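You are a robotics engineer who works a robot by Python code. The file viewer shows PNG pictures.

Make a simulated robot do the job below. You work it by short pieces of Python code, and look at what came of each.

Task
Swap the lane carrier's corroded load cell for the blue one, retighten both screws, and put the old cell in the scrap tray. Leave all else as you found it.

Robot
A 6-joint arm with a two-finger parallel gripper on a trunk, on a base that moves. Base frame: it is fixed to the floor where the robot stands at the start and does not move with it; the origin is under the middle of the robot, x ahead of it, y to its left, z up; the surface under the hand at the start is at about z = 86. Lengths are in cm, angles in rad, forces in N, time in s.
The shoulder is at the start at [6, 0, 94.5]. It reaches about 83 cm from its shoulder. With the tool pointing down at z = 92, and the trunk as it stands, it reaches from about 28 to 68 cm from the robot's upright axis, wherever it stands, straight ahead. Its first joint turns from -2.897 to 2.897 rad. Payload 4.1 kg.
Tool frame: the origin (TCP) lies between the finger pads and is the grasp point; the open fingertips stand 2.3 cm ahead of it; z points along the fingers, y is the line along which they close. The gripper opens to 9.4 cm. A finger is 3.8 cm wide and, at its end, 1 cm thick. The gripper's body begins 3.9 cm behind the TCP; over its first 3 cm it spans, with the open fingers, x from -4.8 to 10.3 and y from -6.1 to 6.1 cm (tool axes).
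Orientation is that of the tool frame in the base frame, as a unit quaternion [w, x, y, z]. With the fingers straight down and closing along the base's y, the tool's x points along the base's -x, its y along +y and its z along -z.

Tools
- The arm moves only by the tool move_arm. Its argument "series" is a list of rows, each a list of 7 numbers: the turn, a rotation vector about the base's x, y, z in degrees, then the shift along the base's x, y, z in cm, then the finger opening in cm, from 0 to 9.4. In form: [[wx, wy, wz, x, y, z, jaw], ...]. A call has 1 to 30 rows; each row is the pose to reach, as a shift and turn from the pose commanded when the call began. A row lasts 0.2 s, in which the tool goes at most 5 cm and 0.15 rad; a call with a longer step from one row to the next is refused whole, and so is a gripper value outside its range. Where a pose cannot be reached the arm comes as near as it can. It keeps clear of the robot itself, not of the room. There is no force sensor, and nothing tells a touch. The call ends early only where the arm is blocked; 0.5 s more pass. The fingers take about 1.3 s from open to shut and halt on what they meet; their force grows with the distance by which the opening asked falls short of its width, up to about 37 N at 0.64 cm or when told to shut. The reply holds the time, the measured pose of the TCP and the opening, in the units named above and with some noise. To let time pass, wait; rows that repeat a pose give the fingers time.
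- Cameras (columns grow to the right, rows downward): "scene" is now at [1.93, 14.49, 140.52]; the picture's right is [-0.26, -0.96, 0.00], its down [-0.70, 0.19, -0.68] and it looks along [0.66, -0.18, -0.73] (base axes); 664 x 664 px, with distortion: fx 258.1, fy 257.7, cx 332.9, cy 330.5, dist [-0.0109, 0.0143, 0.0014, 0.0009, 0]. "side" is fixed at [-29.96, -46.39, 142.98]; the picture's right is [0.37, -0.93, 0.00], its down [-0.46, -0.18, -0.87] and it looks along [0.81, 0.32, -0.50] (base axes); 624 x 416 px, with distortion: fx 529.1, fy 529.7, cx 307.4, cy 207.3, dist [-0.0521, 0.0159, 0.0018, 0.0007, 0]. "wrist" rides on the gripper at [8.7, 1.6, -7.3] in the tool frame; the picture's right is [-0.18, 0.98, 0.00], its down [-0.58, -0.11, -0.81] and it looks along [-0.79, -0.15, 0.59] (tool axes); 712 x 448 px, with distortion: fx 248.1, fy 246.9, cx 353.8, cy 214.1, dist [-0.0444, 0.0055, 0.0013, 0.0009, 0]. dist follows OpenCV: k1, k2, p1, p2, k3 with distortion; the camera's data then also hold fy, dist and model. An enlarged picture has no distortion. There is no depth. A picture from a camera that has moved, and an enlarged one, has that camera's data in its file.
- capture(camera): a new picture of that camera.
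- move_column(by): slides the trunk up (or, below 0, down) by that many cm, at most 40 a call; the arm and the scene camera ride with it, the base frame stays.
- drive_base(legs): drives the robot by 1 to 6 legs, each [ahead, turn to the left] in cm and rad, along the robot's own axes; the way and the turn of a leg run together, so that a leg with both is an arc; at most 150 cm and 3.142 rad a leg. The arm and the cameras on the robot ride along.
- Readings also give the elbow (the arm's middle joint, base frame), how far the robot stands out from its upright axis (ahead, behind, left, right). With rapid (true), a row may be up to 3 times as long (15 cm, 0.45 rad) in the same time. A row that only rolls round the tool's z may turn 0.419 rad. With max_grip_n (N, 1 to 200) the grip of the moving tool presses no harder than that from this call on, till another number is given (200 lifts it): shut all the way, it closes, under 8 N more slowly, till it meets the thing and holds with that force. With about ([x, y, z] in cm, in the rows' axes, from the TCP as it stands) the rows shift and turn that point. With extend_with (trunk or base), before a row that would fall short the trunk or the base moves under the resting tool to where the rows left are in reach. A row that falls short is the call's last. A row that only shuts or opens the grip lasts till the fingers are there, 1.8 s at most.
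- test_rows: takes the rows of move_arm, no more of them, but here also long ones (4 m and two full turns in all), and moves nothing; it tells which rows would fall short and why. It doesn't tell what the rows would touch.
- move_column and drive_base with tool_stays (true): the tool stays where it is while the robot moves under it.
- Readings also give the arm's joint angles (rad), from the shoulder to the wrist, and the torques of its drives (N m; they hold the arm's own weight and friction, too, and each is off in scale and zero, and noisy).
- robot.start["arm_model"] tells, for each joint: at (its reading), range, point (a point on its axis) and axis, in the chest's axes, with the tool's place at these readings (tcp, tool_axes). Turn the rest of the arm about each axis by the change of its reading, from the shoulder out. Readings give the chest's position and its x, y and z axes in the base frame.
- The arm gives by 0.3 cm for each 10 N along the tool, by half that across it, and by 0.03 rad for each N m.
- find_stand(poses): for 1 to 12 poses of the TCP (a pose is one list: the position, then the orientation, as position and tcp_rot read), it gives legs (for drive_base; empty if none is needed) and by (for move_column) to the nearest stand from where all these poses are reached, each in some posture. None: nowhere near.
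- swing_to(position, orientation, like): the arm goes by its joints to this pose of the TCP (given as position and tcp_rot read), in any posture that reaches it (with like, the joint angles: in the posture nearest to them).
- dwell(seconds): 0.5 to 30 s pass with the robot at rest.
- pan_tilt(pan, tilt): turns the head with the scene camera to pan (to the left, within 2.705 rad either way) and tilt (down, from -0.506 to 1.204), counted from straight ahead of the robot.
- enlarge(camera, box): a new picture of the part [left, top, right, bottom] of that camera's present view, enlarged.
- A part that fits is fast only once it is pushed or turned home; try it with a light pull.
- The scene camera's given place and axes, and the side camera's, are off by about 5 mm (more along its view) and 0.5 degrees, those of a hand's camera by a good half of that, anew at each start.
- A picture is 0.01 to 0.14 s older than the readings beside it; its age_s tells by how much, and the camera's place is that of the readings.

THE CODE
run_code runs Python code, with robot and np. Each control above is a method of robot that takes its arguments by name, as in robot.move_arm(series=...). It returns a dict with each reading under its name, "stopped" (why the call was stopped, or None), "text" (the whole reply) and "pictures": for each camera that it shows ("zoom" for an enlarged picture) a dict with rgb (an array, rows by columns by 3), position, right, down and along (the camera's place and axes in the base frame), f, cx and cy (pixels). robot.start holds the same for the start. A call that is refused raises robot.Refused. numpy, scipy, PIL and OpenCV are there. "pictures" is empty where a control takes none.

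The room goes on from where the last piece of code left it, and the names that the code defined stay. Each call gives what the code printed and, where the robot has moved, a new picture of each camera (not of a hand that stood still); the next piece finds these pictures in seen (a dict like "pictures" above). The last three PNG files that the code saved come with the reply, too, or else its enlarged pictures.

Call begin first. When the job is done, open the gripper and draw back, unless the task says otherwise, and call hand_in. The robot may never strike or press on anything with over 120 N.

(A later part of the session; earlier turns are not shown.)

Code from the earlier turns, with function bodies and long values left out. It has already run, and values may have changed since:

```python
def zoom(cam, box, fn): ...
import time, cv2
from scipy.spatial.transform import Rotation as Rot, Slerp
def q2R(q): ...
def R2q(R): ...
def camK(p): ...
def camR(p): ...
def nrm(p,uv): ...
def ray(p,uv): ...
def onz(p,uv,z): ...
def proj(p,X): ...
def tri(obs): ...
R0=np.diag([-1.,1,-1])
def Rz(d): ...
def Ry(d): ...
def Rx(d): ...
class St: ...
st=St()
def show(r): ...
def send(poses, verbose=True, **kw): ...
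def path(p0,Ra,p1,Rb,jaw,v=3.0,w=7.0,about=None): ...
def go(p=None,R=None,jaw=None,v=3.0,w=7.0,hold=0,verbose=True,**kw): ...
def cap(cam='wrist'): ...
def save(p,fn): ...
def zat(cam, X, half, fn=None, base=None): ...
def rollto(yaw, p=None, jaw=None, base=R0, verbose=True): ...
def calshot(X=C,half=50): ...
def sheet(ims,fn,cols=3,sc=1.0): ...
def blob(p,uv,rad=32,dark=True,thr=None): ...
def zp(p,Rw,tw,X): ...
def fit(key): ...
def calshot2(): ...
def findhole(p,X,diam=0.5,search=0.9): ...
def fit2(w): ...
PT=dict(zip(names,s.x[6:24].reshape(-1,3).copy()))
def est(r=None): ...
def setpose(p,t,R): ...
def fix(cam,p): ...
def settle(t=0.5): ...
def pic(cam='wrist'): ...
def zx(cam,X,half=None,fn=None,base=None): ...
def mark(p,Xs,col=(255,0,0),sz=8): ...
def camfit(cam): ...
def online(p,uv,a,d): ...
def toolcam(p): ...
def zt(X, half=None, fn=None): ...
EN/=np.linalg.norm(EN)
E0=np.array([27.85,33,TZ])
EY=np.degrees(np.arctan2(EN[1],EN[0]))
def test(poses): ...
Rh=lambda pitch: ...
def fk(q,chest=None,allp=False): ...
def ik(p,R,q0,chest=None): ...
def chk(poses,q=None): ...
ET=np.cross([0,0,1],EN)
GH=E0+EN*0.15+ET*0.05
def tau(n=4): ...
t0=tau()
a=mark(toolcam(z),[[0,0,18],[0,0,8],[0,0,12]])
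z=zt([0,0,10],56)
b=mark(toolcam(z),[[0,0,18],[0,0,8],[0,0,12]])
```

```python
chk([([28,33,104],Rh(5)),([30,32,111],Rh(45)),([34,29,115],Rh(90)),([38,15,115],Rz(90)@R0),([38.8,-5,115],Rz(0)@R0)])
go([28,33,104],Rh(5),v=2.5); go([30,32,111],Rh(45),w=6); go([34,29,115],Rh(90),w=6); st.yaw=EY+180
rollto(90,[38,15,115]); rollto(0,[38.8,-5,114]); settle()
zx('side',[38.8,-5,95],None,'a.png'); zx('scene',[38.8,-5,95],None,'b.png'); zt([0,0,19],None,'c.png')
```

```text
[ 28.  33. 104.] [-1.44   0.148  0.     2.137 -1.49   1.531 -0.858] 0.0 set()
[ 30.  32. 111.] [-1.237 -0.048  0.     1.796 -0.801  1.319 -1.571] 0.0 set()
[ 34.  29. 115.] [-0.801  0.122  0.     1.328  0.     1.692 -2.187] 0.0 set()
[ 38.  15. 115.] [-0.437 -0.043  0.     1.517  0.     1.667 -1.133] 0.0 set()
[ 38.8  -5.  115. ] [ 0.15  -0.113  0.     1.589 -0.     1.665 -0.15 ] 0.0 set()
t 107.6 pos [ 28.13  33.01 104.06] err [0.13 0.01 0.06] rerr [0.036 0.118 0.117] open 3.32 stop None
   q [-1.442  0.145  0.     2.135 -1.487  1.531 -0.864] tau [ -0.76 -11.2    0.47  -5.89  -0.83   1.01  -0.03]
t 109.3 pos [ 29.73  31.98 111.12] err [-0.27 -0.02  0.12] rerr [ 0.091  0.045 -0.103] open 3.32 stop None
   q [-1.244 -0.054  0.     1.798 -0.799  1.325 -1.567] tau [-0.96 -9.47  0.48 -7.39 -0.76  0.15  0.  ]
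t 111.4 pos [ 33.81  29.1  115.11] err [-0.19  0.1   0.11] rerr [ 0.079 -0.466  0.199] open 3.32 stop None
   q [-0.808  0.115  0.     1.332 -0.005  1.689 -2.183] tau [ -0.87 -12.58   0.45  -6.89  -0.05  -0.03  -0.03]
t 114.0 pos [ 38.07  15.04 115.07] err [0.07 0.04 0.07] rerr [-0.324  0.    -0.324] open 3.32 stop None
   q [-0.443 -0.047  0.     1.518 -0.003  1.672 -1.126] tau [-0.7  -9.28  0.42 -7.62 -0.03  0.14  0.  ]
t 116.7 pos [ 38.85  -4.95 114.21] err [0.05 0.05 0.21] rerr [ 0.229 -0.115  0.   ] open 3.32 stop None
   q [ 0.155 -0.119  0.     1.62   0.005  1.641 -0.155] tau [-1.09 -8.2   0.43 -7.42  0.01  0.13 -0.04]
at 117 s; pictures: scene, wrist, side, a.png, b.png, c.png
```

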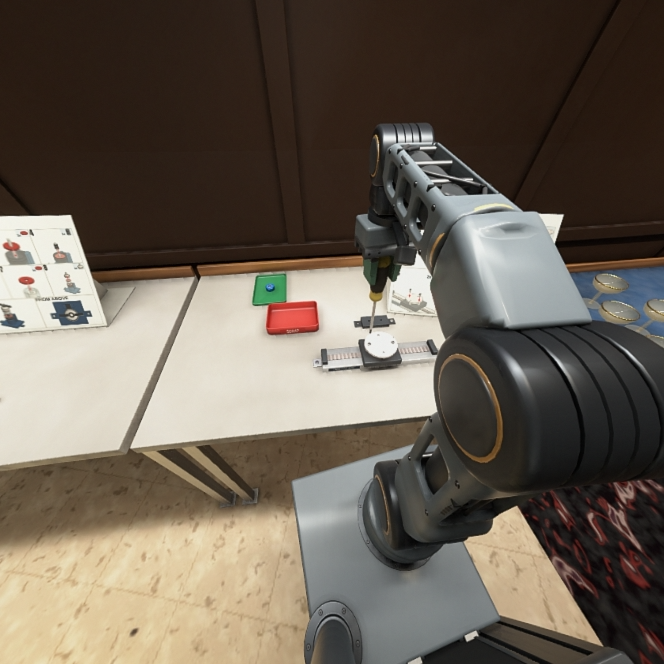

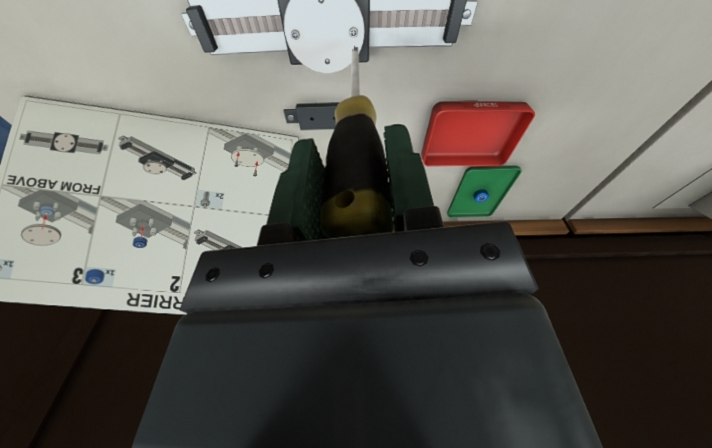

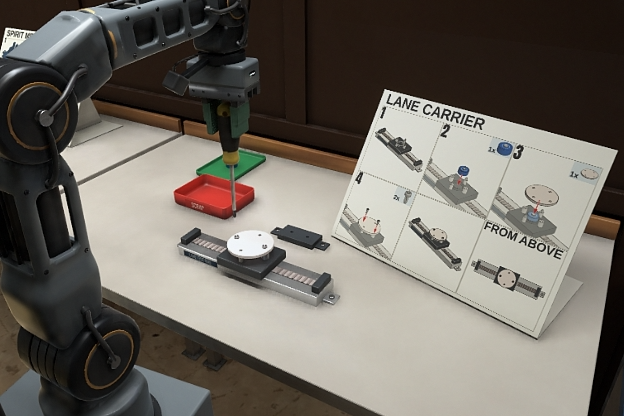

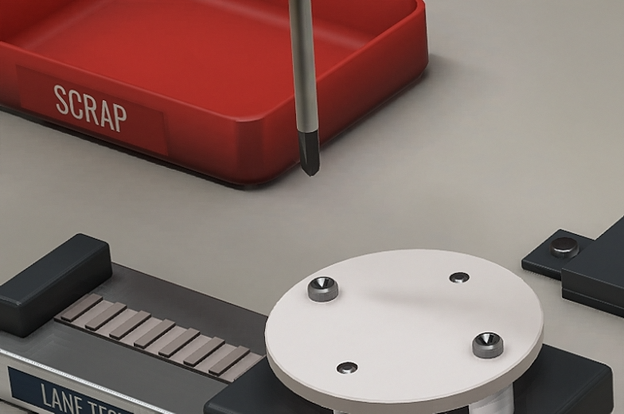

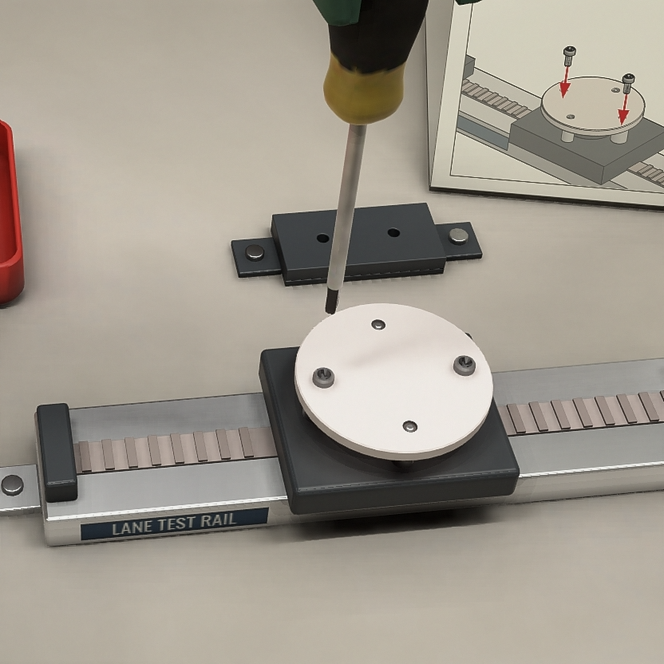

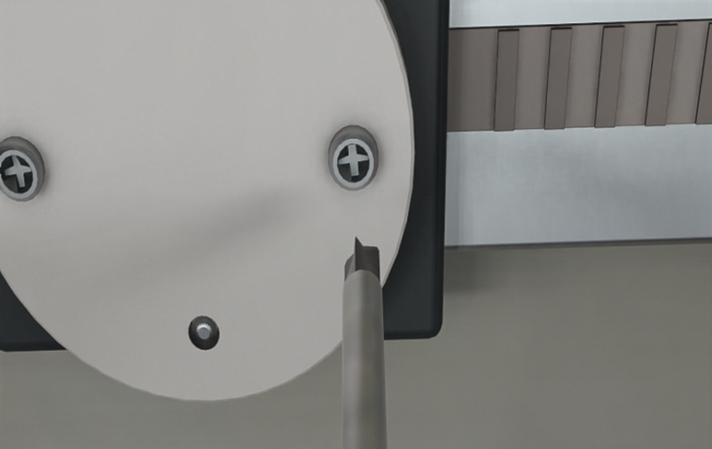

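```python
def crop(p,X,half=40,sc=4,marks=None):
    u,v=proj(p,X)[0]; x0=int(round(u))-half; y0=int(round(v))-half
    im=cv2.copyMakeBorder(p['rgb'],200,200,200,200,cv2.BORDER_CONSTANT)[y0+200:y0+200+2*half,x0+200:x0+200+2*half]
    im=cv2.resize(im,None,fx=sc,fy=sc,interpolation=cv2.INTER_CUBIC)
    q=dict(p); q['rgb']=im; q['f']=p['f']*sc; q['cx']=(p['cx']-x0+0.5)*sc-0.5; q['cy']=(p['cy']-y0+0.5)*sc-0.5
    return q
def gam(im,g=0.6): return (255*(im/255.)**g).astype(np.uint8)
go([38,-7.5,111.3],v=1.5)
TP=[]
for yaw in (-160,-115,-70,-25,20,65,110,155):
    rollto(yaw,verbose=False); settle(); t,R=est(); X=t+R@[0,0,17.6]
    TP.append(dict(yaw=yaw,t=t,R=R,cmd=st.p.copy(),side=zx('side',X),scene=zx('scene',X),wrist=zt([0,0,18]))); show(st.last)
Xc=np.array([38,-7.5,93.8])
cs=[crop(d['side'],Xc,40,4) for d in TP]; cc=[crop(d['scene'],Xc,32,5) for d in TP]
sheet([gam(c['rgb']) for c in cs],'a.png',4); sheet([gam(c['rgb']) for c in cc],'b.png',4)
cw=[crop(toolcam(d['wrist']),[0,0,17.6],40,4) for d in TP]; sheet([gam(c['rgb']) for c in cw],'c.png',4)
```

```text
t 118.3 pos [ 37.9   -7.71 111.45] err [-0.1  -0.21  0.15] rerr [ 0.229 -0.115  0.229] open 3.32 stop None
   q [ 0.237 -0.147  0.     1.73   0.003  1.559 -0.241] tau [-0.83 -7.57  0.44 -7.92  0.03  0.19 -0.01]
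t 121.0 pos [ 37.92  -7.48 111.48] err [-0.08  0.02  0.18] rerr [0.093 0.133 0.036] open 3.32 stop None
   q [ 0.23  -0.145  0.     1.73   0.     1.56   2.56 ] tau [-0.3  -7.88  0.44 -7.4   0.06  0.07 -0.13]
t 122.4 pos [ 37.95  -7.57 111.24] err [-0.05 -0.07 -0.06] rerr [-0.158  0.035 -0.163] open 3.32 stop None
   q [ 0.229 -0.147  0.     1.733 -0.002  1.555  1.78 ] tau [-0.24 -7.79  0.47 -7.46  0.09  0.09  0.01]
t 124.1 pos [ 37.97  -7.43 111.46] err [-0.03  0.07  0.16] rerr [-0.066 -0.094 -0.209] open 3.32 stop None
   q [ 0.229 -0.148  0.     1.733 -0.002  1.555  0.995] tau [-0.34 -8.08  0.52 -7.41  0.1   0.1  -0.02]
t 125.5 pos [ 37.96  -7.46 111.5 ] err [-0.04  0.04  0.2 ] rerr [ 0.087 -0.137 -0.294] open 3.32 stop None
   q [ 0.23  -0.148  0.     1.731  0.     1.557  0.209] tau [-0.42 -7.9   0.41 -7.51  0.09  0.11 -0.03]
t 127.0 pos [ 38.01  -7.47 111.39] err [0.01 0.03 0.09] rerr [ 0.02  -0.113 -0.19 ] open 3.32 stop None
   q [ 0.23  -0.145  0.     1.728  0.002  1.557 -0.576] tau [-0.27 -8.09  0.51 -7.47  0.07  0.1  -0.01]
t 128.5 pos [ 38.02  -7.46 111.39] err [0.02 0.04 0.09] rerr [ 0.158 -0.035 -0.163] open 3.32 stop None
   q [ 0.23  -0.143  0.     1.726  0.003  1.559 -1.361] tau [-0.36 -8.27  0.45 -7.45  0.02  0.09  0.  ]
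t 130.0 pos [ 37.93  -7.65 111.37] err [-0.07 -0.15  0.07] rerr [ 0.131  0.188 -0.05 ] open 3.32 stop None
   q [ 0.232 -0.143  0.     1.726  0.002  1.562 -2.15 ] tau [-0.43 -8.29  0.31 -7.4   0.06  0.1   0.  ]
t 131.5 pos [ 37.96  -7.48 111.26] err [-0.04  0.02 -0.04] rerr [-0.149  0.385 -0.182] open 3.32 stop None
   q [ 0.227 -0.143  0.     1.73  -0.002  1.559 -2.93 ] tau [-0.32 -7.99  0.49 -7.43  0.05  0.09  0.01]
at 132 s; pictures: scene, wrist, side, a.png, b.png, c.png
```

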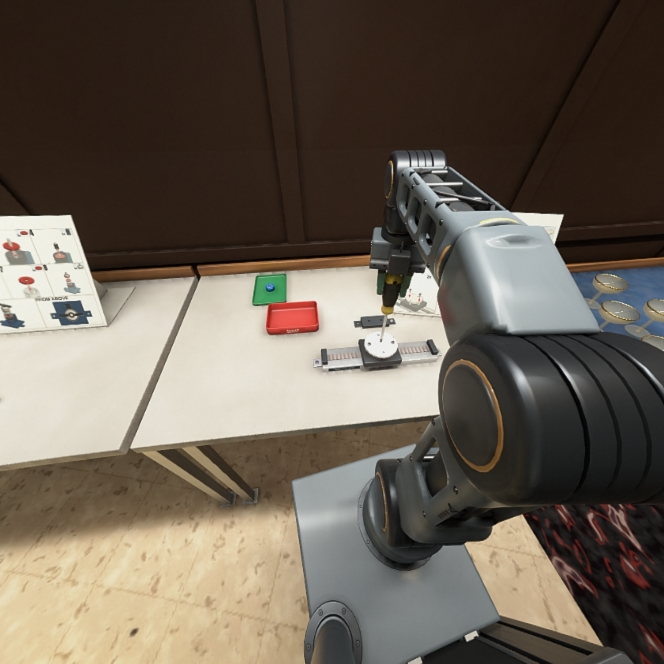

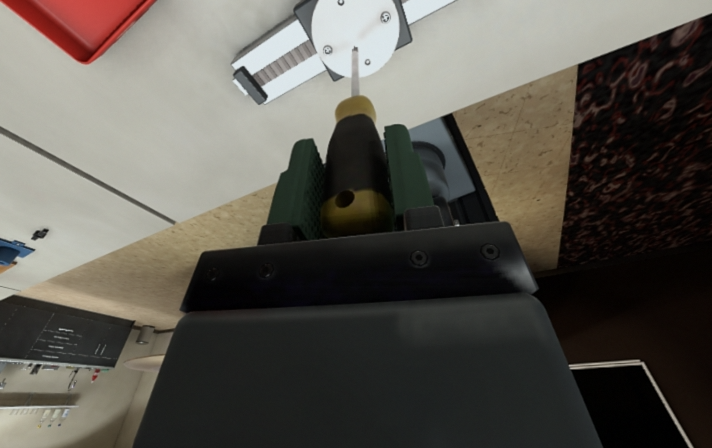

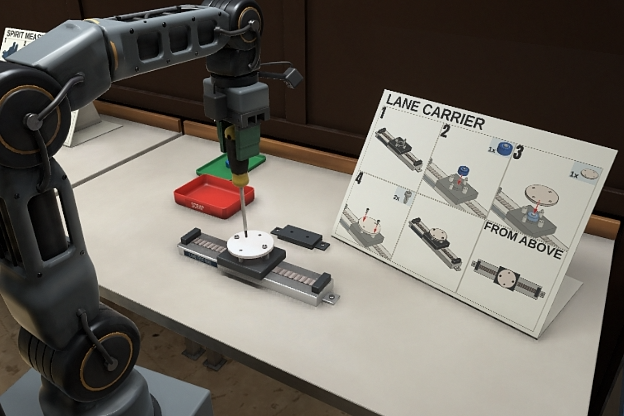

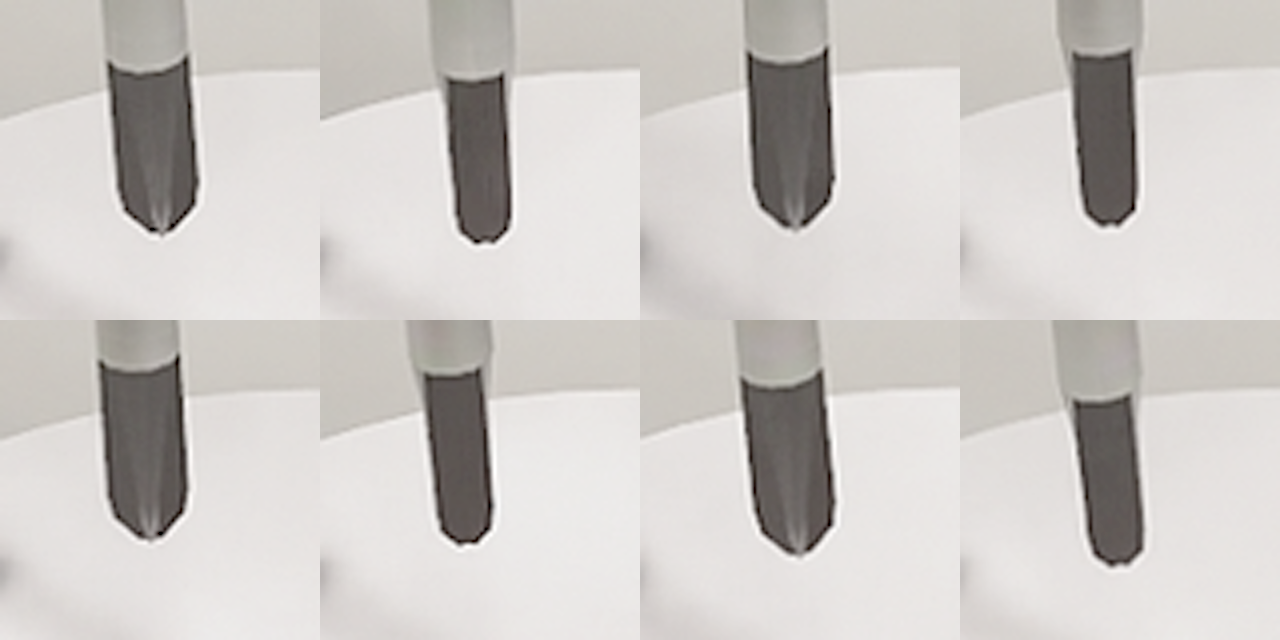

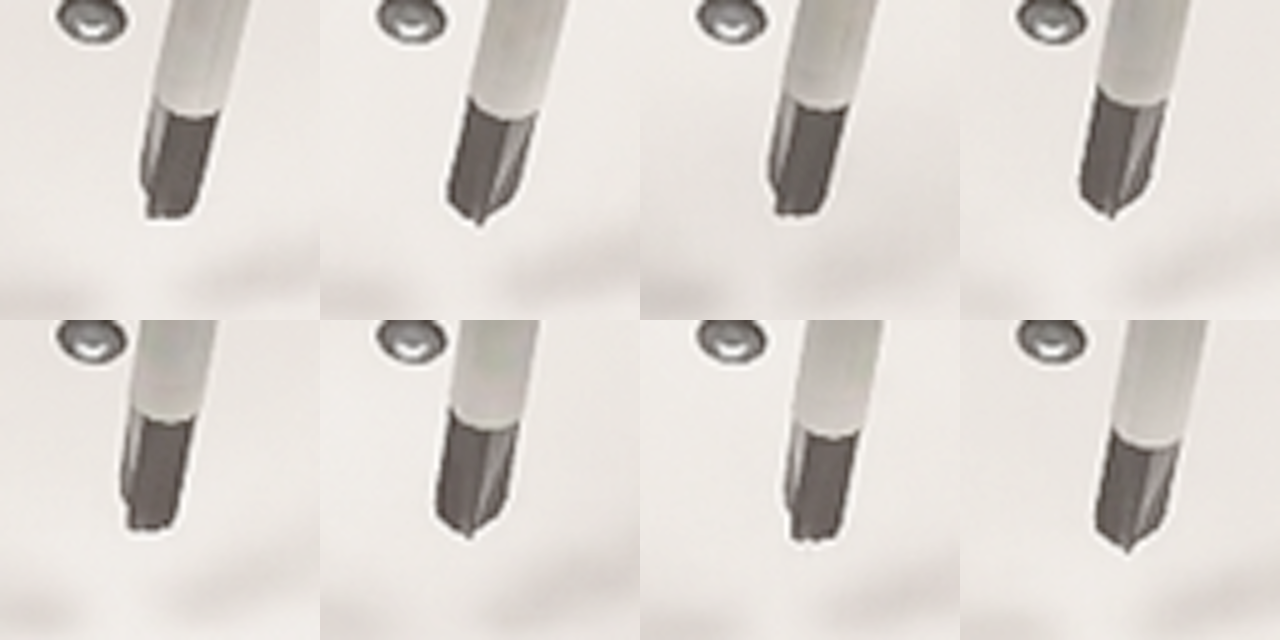

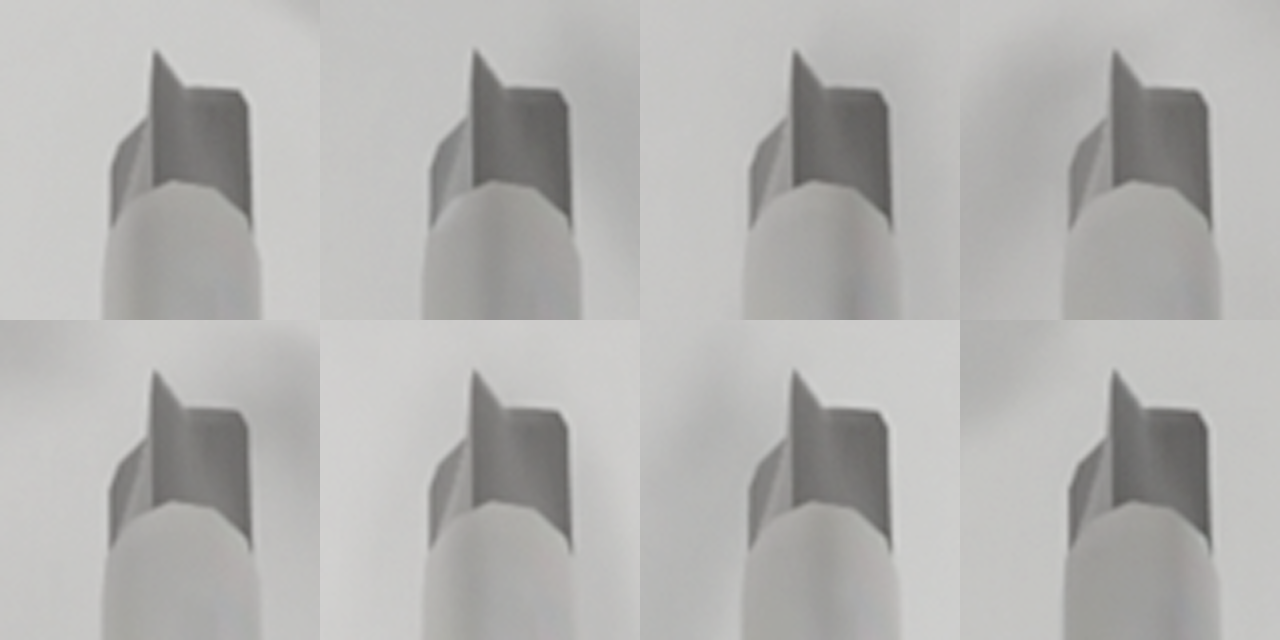

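```python
sp=[(161,232),(486,239),(795,228),(1112,222),(150,538),(467,542),(799,552),(1120,562)]
cp=[(166,213),(480,215),(795,211),(1111,208),(146,526),(468,528),(813,537),(1127,542)]
for k,d in enumerate(TP):
    off=np.array([k%4*320,k//4*320]); X,e=tri([(cs[k],np.array(sp[k])-off),(cc[k],np.array(cp[k])-off)])
    print(d['yaw'],X,np.round(e,3),'tool',d['R'].T@(X-d['t']),'vs cmd',X-d['cmd'])
def ortho(p,X,half=0.6,n=240):
    g=np.linspace(-half,half,n); A,B=np.meshgrid(g,g) # right=+x, up=+y
    P=np.c_[X[0]+A.ravel(),X[1]-B.ravel(),np.full(n*n,X[2])]; uv=proj(p,P).astype(np.float32)
    return cv2.remap(p['rgb'],uv[:,0].reshape(n,n),uv[:,1].reshape(n,n),cv2.INTER_CUBIC)
ims=[]
for n in ('sL','sR'):
    for d in TP: ims.append(gam(ortho(d['wrist'],PT[n],0.6,160)))
sheet(ims,'a.png',8)
```

```text
-160 [37.856 -7.533 93.286] [0.011 0.011] tool [-0.066  0.058 18.15 ] vs cmd [ -0.144  -0.033 -18.014]
-115 [37.924 -7.528 93.186] [0.011 0.011] tool [ 0.056 -0.056 18.069] vs cmd [ -0.076  -0.028 -18.114]
-70 [37.906 -7.458 93.281] [0.012 0.012] tool [ 0.044 -0.092 18.139] vs cmd [ -0.094   0.042 -18.019]
-25 [37.922 -7.426 93.313] [0.01 0.01] tool [ 0.089 -0.024 18.137] vs cmd [ -0.078   0.074 -17.987]
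20 [37.951 -7.394 93.316] [0.009 0.009] tool [ 0.06   0.104 18.051] vs cmd [ -0.049   0.106 -17.984]
65 [37.915 -7.395 93.314] [0.02 0.02] tool [ 0.025  0.111 18.053] vs cmd [ -0.085   0.105 -17.986]
110 [37.769 -7.556 93.341] [0.001 0.001] tool [-0.055  0.107 18.012] vs cmd [ -0.231  -0.056 -17.959]
155 [37.816 -7.54  93.217] [0.011 0.011] tool [-0.026  0.021 18.054] vs cmd [ -0.184  -0.04  -18.083]
at 132 s; pictures: a.png
```

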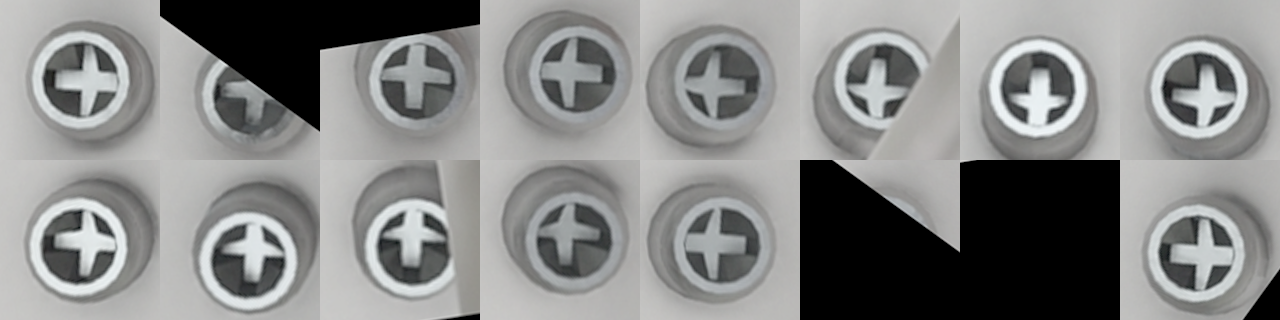

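```python
TIP=np.array([0.015,0.03,18.08]); print(proj(cw[0],[TIP]))
def look(X,fn='a.png',marks=None,hs=40,g=0.7,cams=('side','scene','wrist')):
    X=np.array(X,float); out=[]; P={}
    for cam in cams:
        z=zx(cam,X); h={'side':hs,'scene':int(hs*0.8),'wrist':int(hs*1.6)}[cam]; c=crop(z,X,h,200/h); P[cam]=c
        c2=dict(c); c2['rgb']=gam(c['rgb'],g)
        out.append(mark(c2,marks,sz=7) if marks is not None else c2['rgb'])
    if fn: sheet(out,fn,3)
    P['ims']=out
    return P
def tipw():
    t,R=est(); return t+R@TIP
rollto(-103.5,verbose=False)
go([38.94,-5.03,111.3],v=1); go([38.94,-5.03,110.6],v=0.3); settle(); print(tipw())
P=look(PT['sL'],marks=[PT['sL'],tipw()])
```

```text
[[166.092 106.04 ]]
t 136.2 pos [ 38.71  -5.02 111.31] err [-0.23  0.01  0.01] rerr [-0.052  0.251  0.426] open 3.31 stop None
   q [ 0.15  -0.133  0.     1.716 -0.002  1.562  1.651] tau [ 0.2  -7.45  0.41 -7.55  0.15  0.19 -0.13]
t 137.0 pos [ 38.9   -4.94 110.63] err [-0.04  0.09  0.03] rerr [-0.052  0.251  0.426] open 3.31 stop None
   q [ 0.148 -0.129  0.     1.733 -0.002  1.541  1.653] tau [-0.06 -8.69  0.35 -7.36  0.06  0.07 -0.11]
[38.848 -4.979 92.55 ]
at 138 s; pictures: scene, wrist, side, a.png
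```

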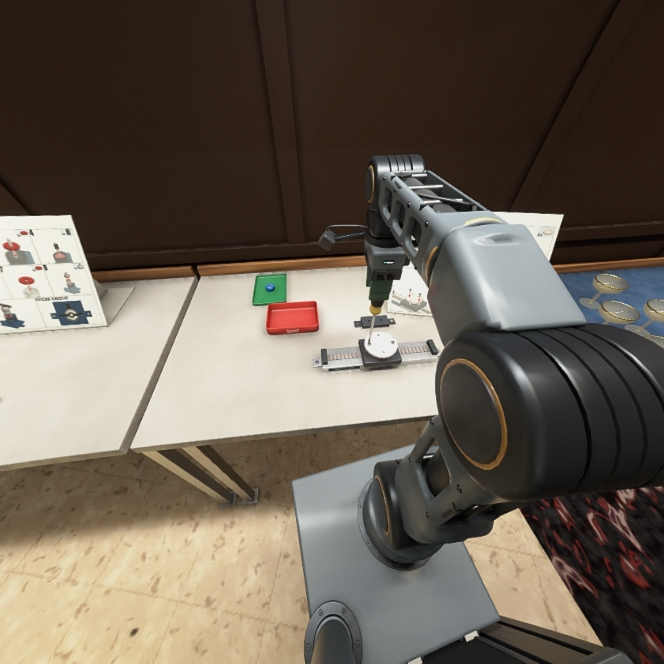

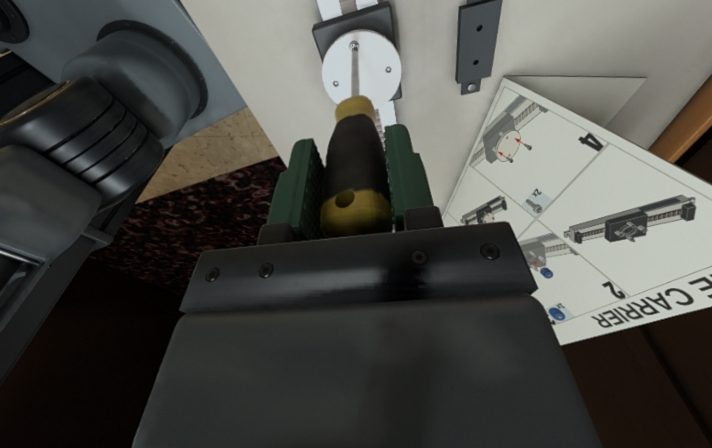

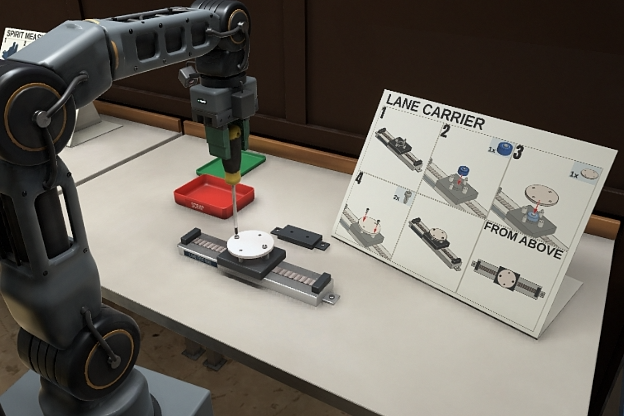

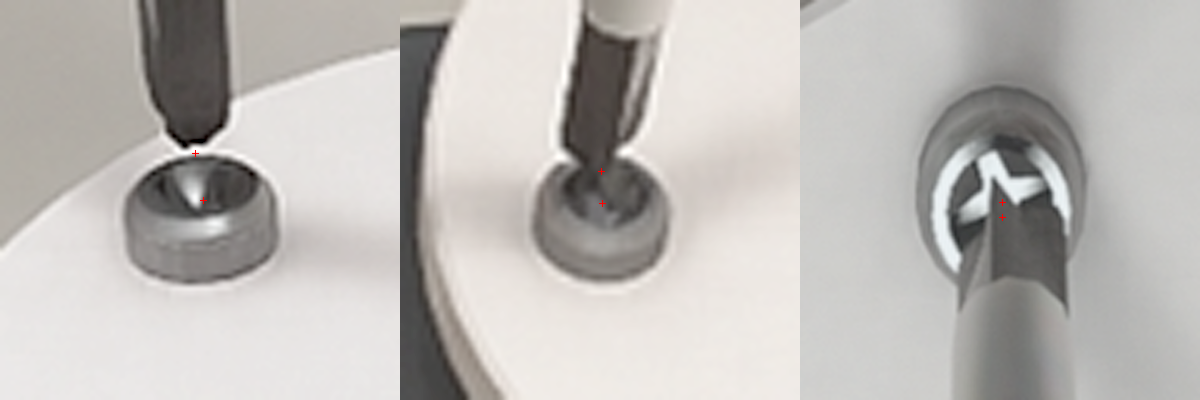

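```python
def down(dz,n,t0=None,lim=6.0,verbose=True):
    if t0 is None: t0=tau(3)
    for k in range(n):
        go(st.p-[0,0,dz],verbose=False); t1=tau(2); d=t1-t0; Fz=force(d)
        if verbose: print(round(st.p[2],2),st.last['position'],'dtau',d,'Fz',round(Fz,1))
        if Fz>lim: break
    return t0
def jac(q):
    p,R=fk(q); J=np.zeros((6,7))
    for i in (0,1,3,4,5,6):
        q2=np.array(q,float); q2[i]+=1e-5; p2,R2=fk(q2); J[:3,i]=(p2-p)/1e-5/100; J[3:,i]=Rot.from_matrix(R2@R.T).as_rotvec()/1e-5
    return J
def force(d):
    J=jac(st.last['joint angles']); a=-J[2,[1,3]]; w=np.array([1/0.5,1/0.25])**2
    return float((a*w)@d[[1,3]]/((a*w)@a))
T0=down(0.15,6,lim=6)
P=look(PT['sL'])
```

```text
110.45 [39.01, -4.91, 110.48] dtau [-0.082  0.107 -0.06   0.173  0.     0.008 -0.002] Fz 0.5
110.3 [38.89, -4.9, 110.53] dtau [-0.157 -0.048 -0.085  0.173  0.005 -0.032  0.028] Fz 0.4
110.15 [38.8, -4.91, 110.22] dtau [-0.062  0.572 -0.105  0.428  0.07   0.128 -0.007] Fz 1.4
110.0 [38.76, -5.04, 110.31] dtau [-0.007  0.317 -0.01   0.123 -0.035  0.148  0.023] Fz 0.5
109.85 [38.77, -5.03, 110.31] dtau [ 0.008  1.447  0.025  1.388 -0.01   0.078  0.013] Fz 4.2
109.7 [38.87, -4.97, 110.14] dtau [-0.012  3.237 -0.085  2.883 -0.035 -0.272  0.023] Fz 8.8
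at 148 s; pictures: scene, wrist, side, a.png
```

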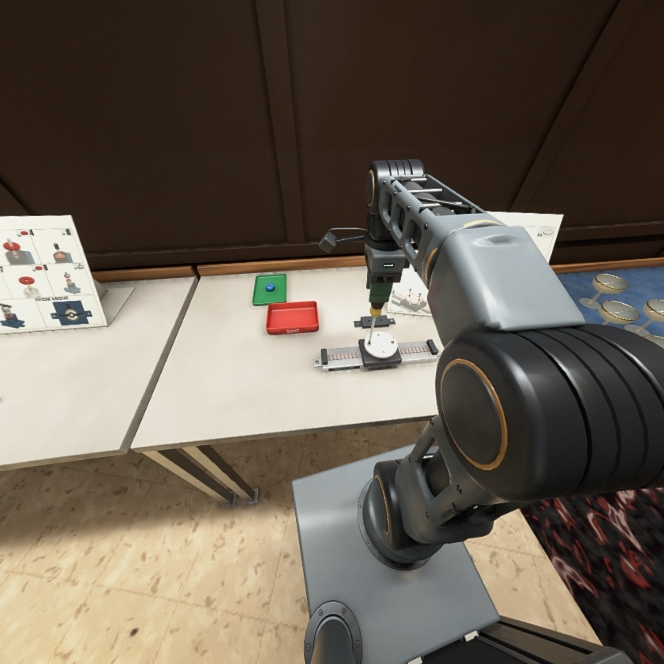

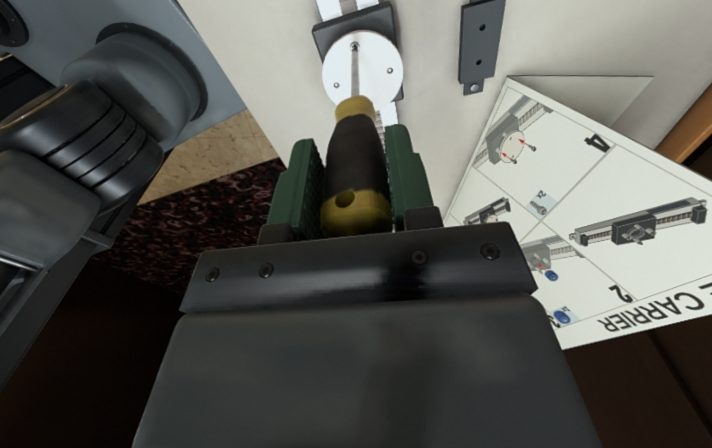

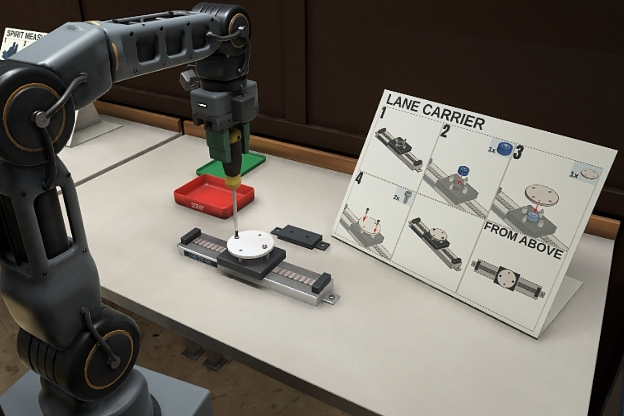

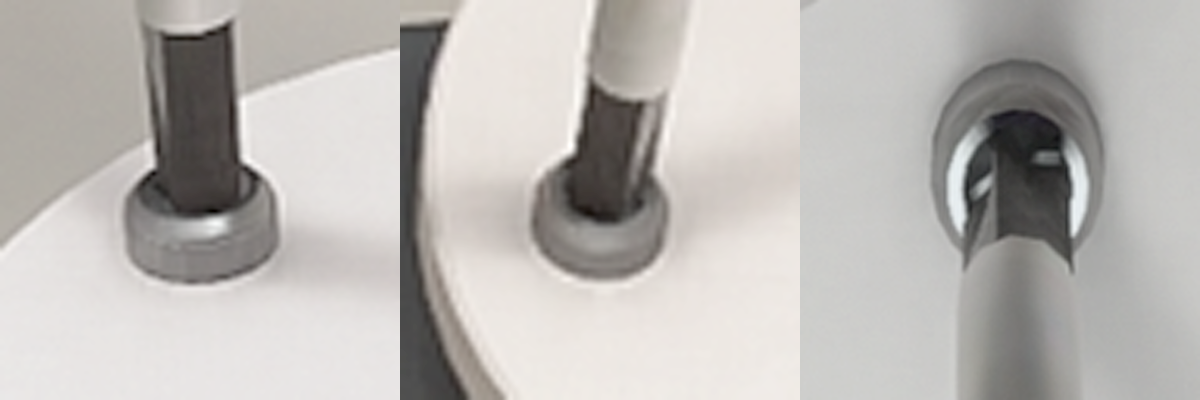

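```python
def turn(d,step=5,dz=0.0,verbose=True):
    n=max(1,int(np.ceil(abs(d)/step))); y0=st.yaw; p0=st.p.copy()
    P=[(p0+[0,0,dz*k/n],Rz(y0+d*k/n)@R0,st.jaw) for k in range(1,n+1)]
    m=min(30,max(1,int(160/step)))
    for i in range(0,n,m):
        r=send(P[i:i+m],False); st.yaw=y0+d*min(n,i+m)/n
        if r['stopped']: break
    r=st.last; e=Rot.from_matrix(q2R(r['tcp_rot'])@st.R.T).as_rotvec(degrees=True); dd=np.array(r['joint torques'])-T0
    if verbose: print('yaw',round(st.yaw,1),'z',round(st.p[2],2),r['position'],'rerr',e,'tau7',r['joint torques'][6],'Fz',round(force(dd),1),'open',r['opening'])
    return r
ims=[]
for k in range(6):
    turn(8,4)
    if k in (1,3,5): ims+=look(PT['sL'],None)['ims']
sheet(ims,'a.png',3,0.8)
```

```text
yaw -95.5 z 109.7 [38.69, -4.9, 110.17] rerr [-0.077  0.085 -0.176] tau7 -0.16 Fz 8.8 open 3.31
yaw -87.5 z 109.7 [38.69, -4.9, 110.17] rerr [-0.245  0.076 -0.069] tau7 -0.14 Fz 8.3 open 3.31
yaw -79.5 z 109.7 [38.74, -4.91, 110.17] rerr [-0.088  0.073 -0.111] tau7 -0.15 Fz 10.9 open 3.31
yaw -71.5 z 109.7 [38.88, -4.93, 110.24] rerr [-0.305  0.361 -0.108] tau7 -0.14 Fz 11.3 open 3.31
yaw -63.5 z 109.7 [38.87, -5.05, 110.19] rerr [-0.255  0.023  0.157] tau7 -0.08 Fz 10.1 open 3.31
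yaw -55.5 z 109.7 [38.79, -5.03, 110.12] rerr [-0.251  0.261 -0.038] tau7 -0.03 Fz 8.4 open 3.31
at 153 s; pictures: scene, wrist, side, a.png
```

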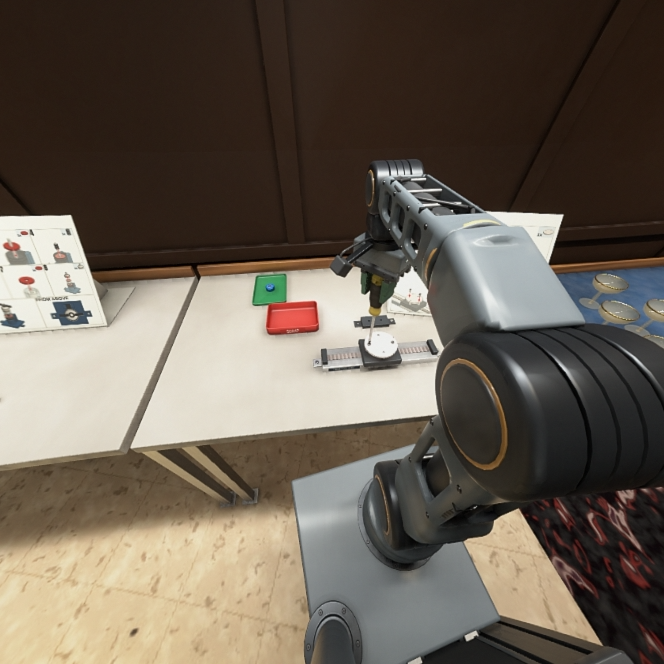

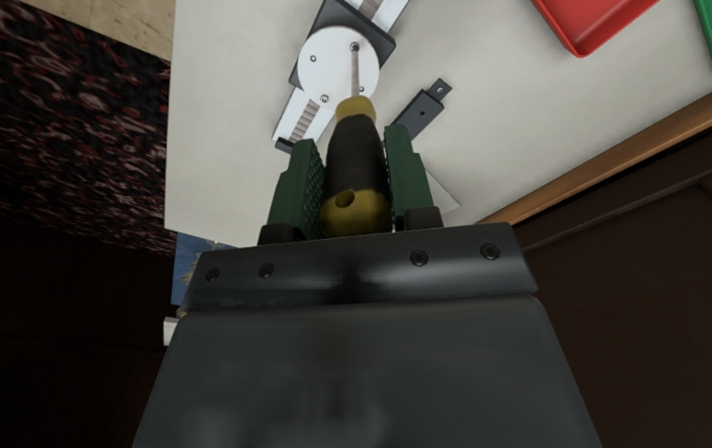

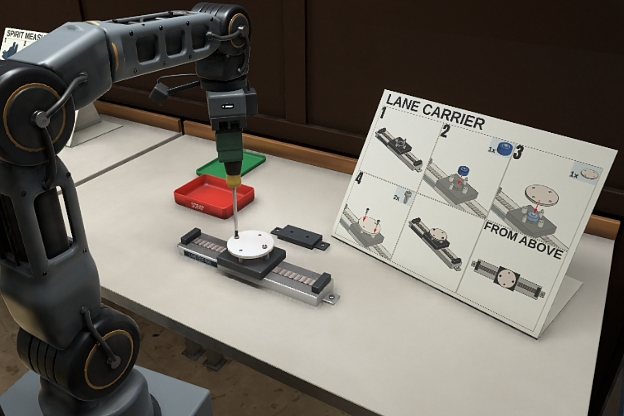

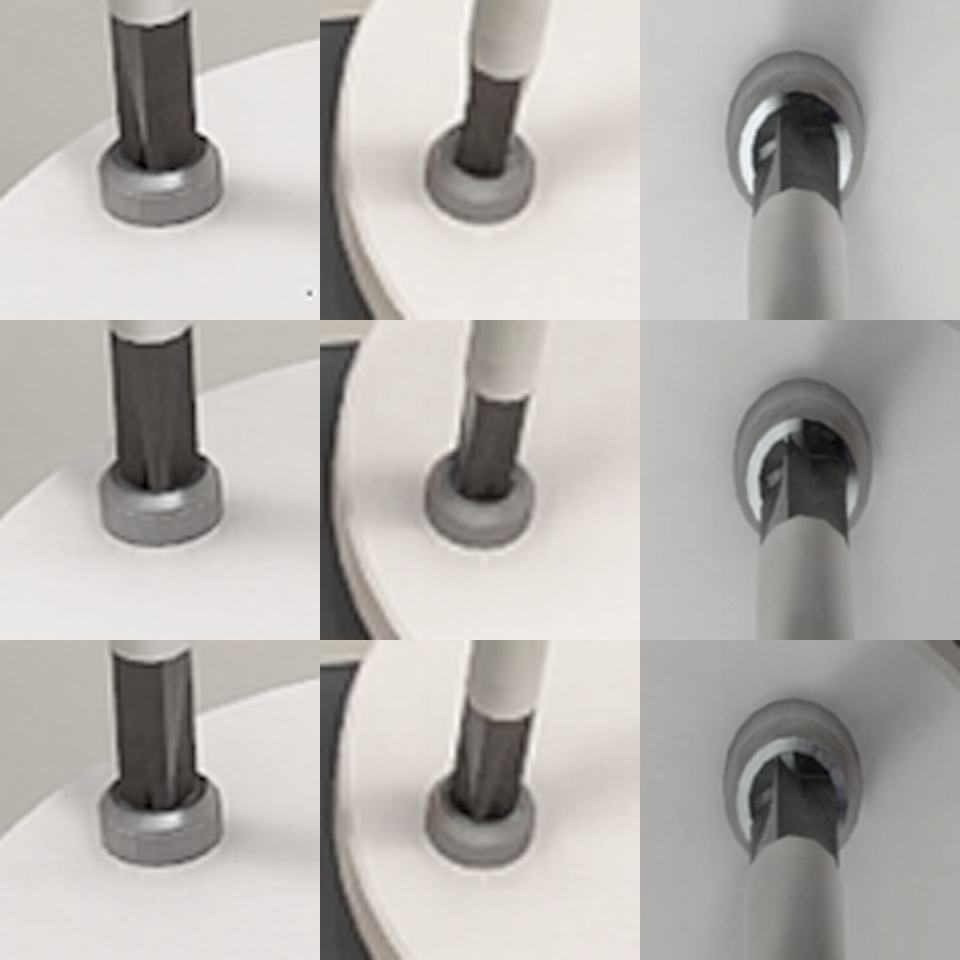

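```python
go(st.p+[0,0,0.1],verbose=False)
ims=[]
for k in range(4):
    turn((135-st.yaw)/(4-k),8,dz=0.012)
    if k in (1,3): ims+=look(PT['sL'],None)['ims']
zs0=st.p[2]
go(st.p+[0,0,0.7],v=0.25); settle(); ims+=look(PT['sL'],None)['ims']
sheet(ims,'a.png',3,0.8)
```

```text
yaw -7.9 z 109.81 [38.82, -4.88, 110.23] rerr [-0.13  -0.221 -0.272] tau7 -0.13 Fz 9.4 open 3.31
yaw 39.8 z 109.82 [38.8, -5.05, 110.09] rerr [-0.216 -0.078  0.128] tau7 -0.14 Fz 9.4 open 3.31
yaw 87.4 z 109.84 [38.83, -5.09, 110.1] rerr [0.    0.    0.032] tau7 -0.1 Fz 9.7 open 3.31
yaw 135.0 z 109.85 [38.82, -5.07, 110.11] rerr [ 0.106 -0.044 -0.178] tau7 -0.12 Fz 6.8 open 3.31
t 160.6 pos [ 38.82  -4.99 110.64] err [-0.12   0.04   0.092] rerr [ 0.044  0.106 -0.178] open 3.31 stop None
   q [ 0.15  -0.131  0.     1.738  0.     1.536 -2.505] tau [-0.46 -8.1   0.58 -7.83  0.03  0.15 -0.09]
at 161 s; pictures: scene, wrist, side, a.png
```

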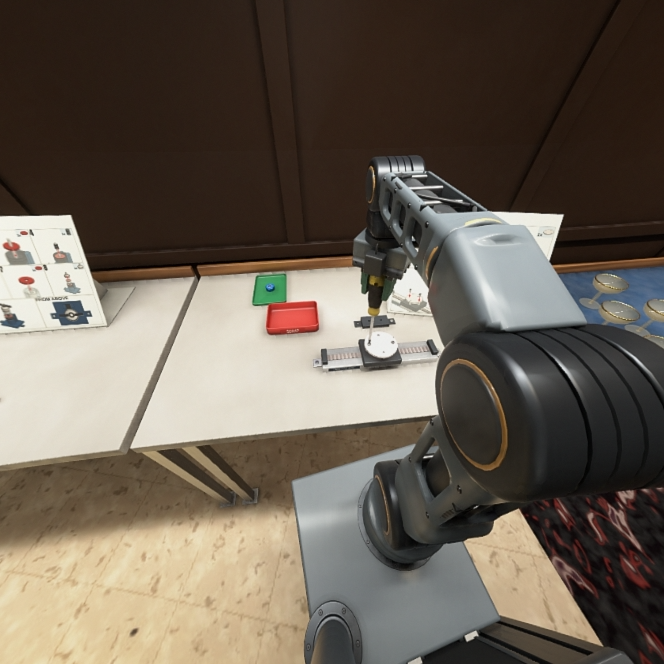

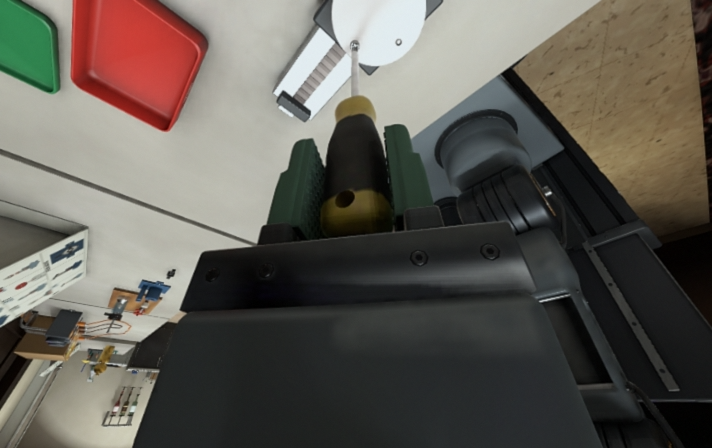

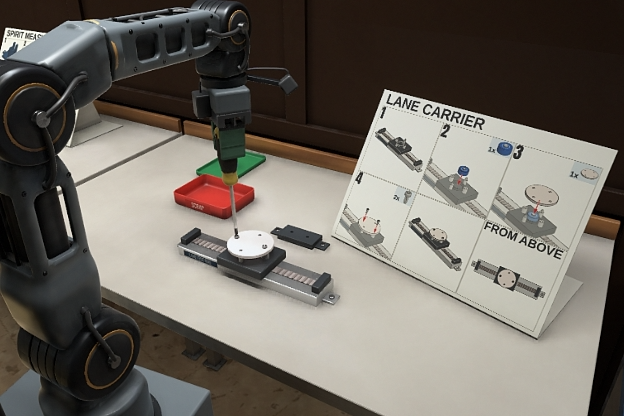

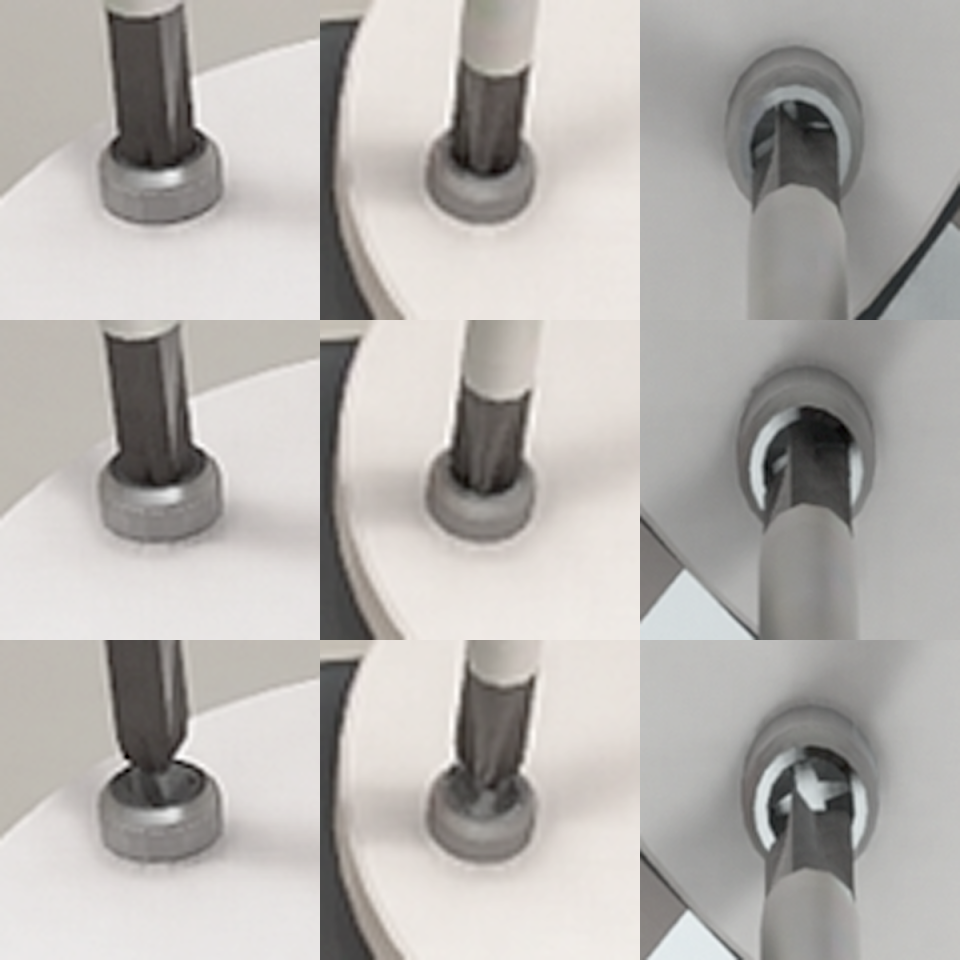

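```python
def fz(n=2): return force(tau(n)-T0)
class Scr: pass
def mk(name,xy,zc):
    s=Scr(); s.name=name; s.xy=np.array(xy,float); s.zc=zc; s.deg=0; return s
A=mk('sL',[38.94,-5.03],110.0+0.046); A.deg=238.5
PITCH=0.07
def headpos(s): return PT[s.name]+[0,0,0.12+s.deg/360*PITCH]
def stroke(s,y0,y1,press=0.2,lift=0.7,log=None):
    rollto(y0,verbose=False)
    go([*s.xy,s.zc+0.1],v=0.25,verbose=False); go([*s.xy,s.zc-press],v=0.12,verbose=False); f0=fz(2)
    if log is not None: log.append(look(headpos(s),None,cams=('side',))['ims'][0])
    if f0>press*33+6:
        print('not seated?',f0); return False
    d=y1-y0; turn(d,9,dz=d/360*PITCH,verbose=False); t7=st.last['joint torques'][6]; f1=fz(2)
    s.zc+=d/360*PITCH; s.deg+=d
    if log is not None: log.append(look(headpos(s),None,cams=('side',))['ims'][0])
    turn(-np.sign(d)*2,2,verbose=False)
    go([*s.xy,s.zc+lift],v=0.25,verbose=False); settle()
    if log is not None: log+=look(headpos(s),None,cams=('side','wrist'))['ims']
    print(s.name,'deg',s.deg,'F0 %.1f F1 %.1f t7 %.2f'%(f0,f1,t7),'t',st.last['t'])
    return True
go(st.p+[0,0,0.2],verbose=False)
L=[]
for k in range(3):
    if not stroke(A,-138,135,log=L): break
sheet(L,'a.png',4,0.75)
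```

```text
sL deg 511.5 F0 6.2 F1 8.1 t7 -0.09 t 178.4
sL deg 784.5 F0 8.5 F1 8.3 t7 -0.12 t 195.1
sL deg 1057.5 F0 8.3 F1 8.4 t7 -0.09 t 211.3
at 211 s; pictures: scene, wrist, side, a.png
```

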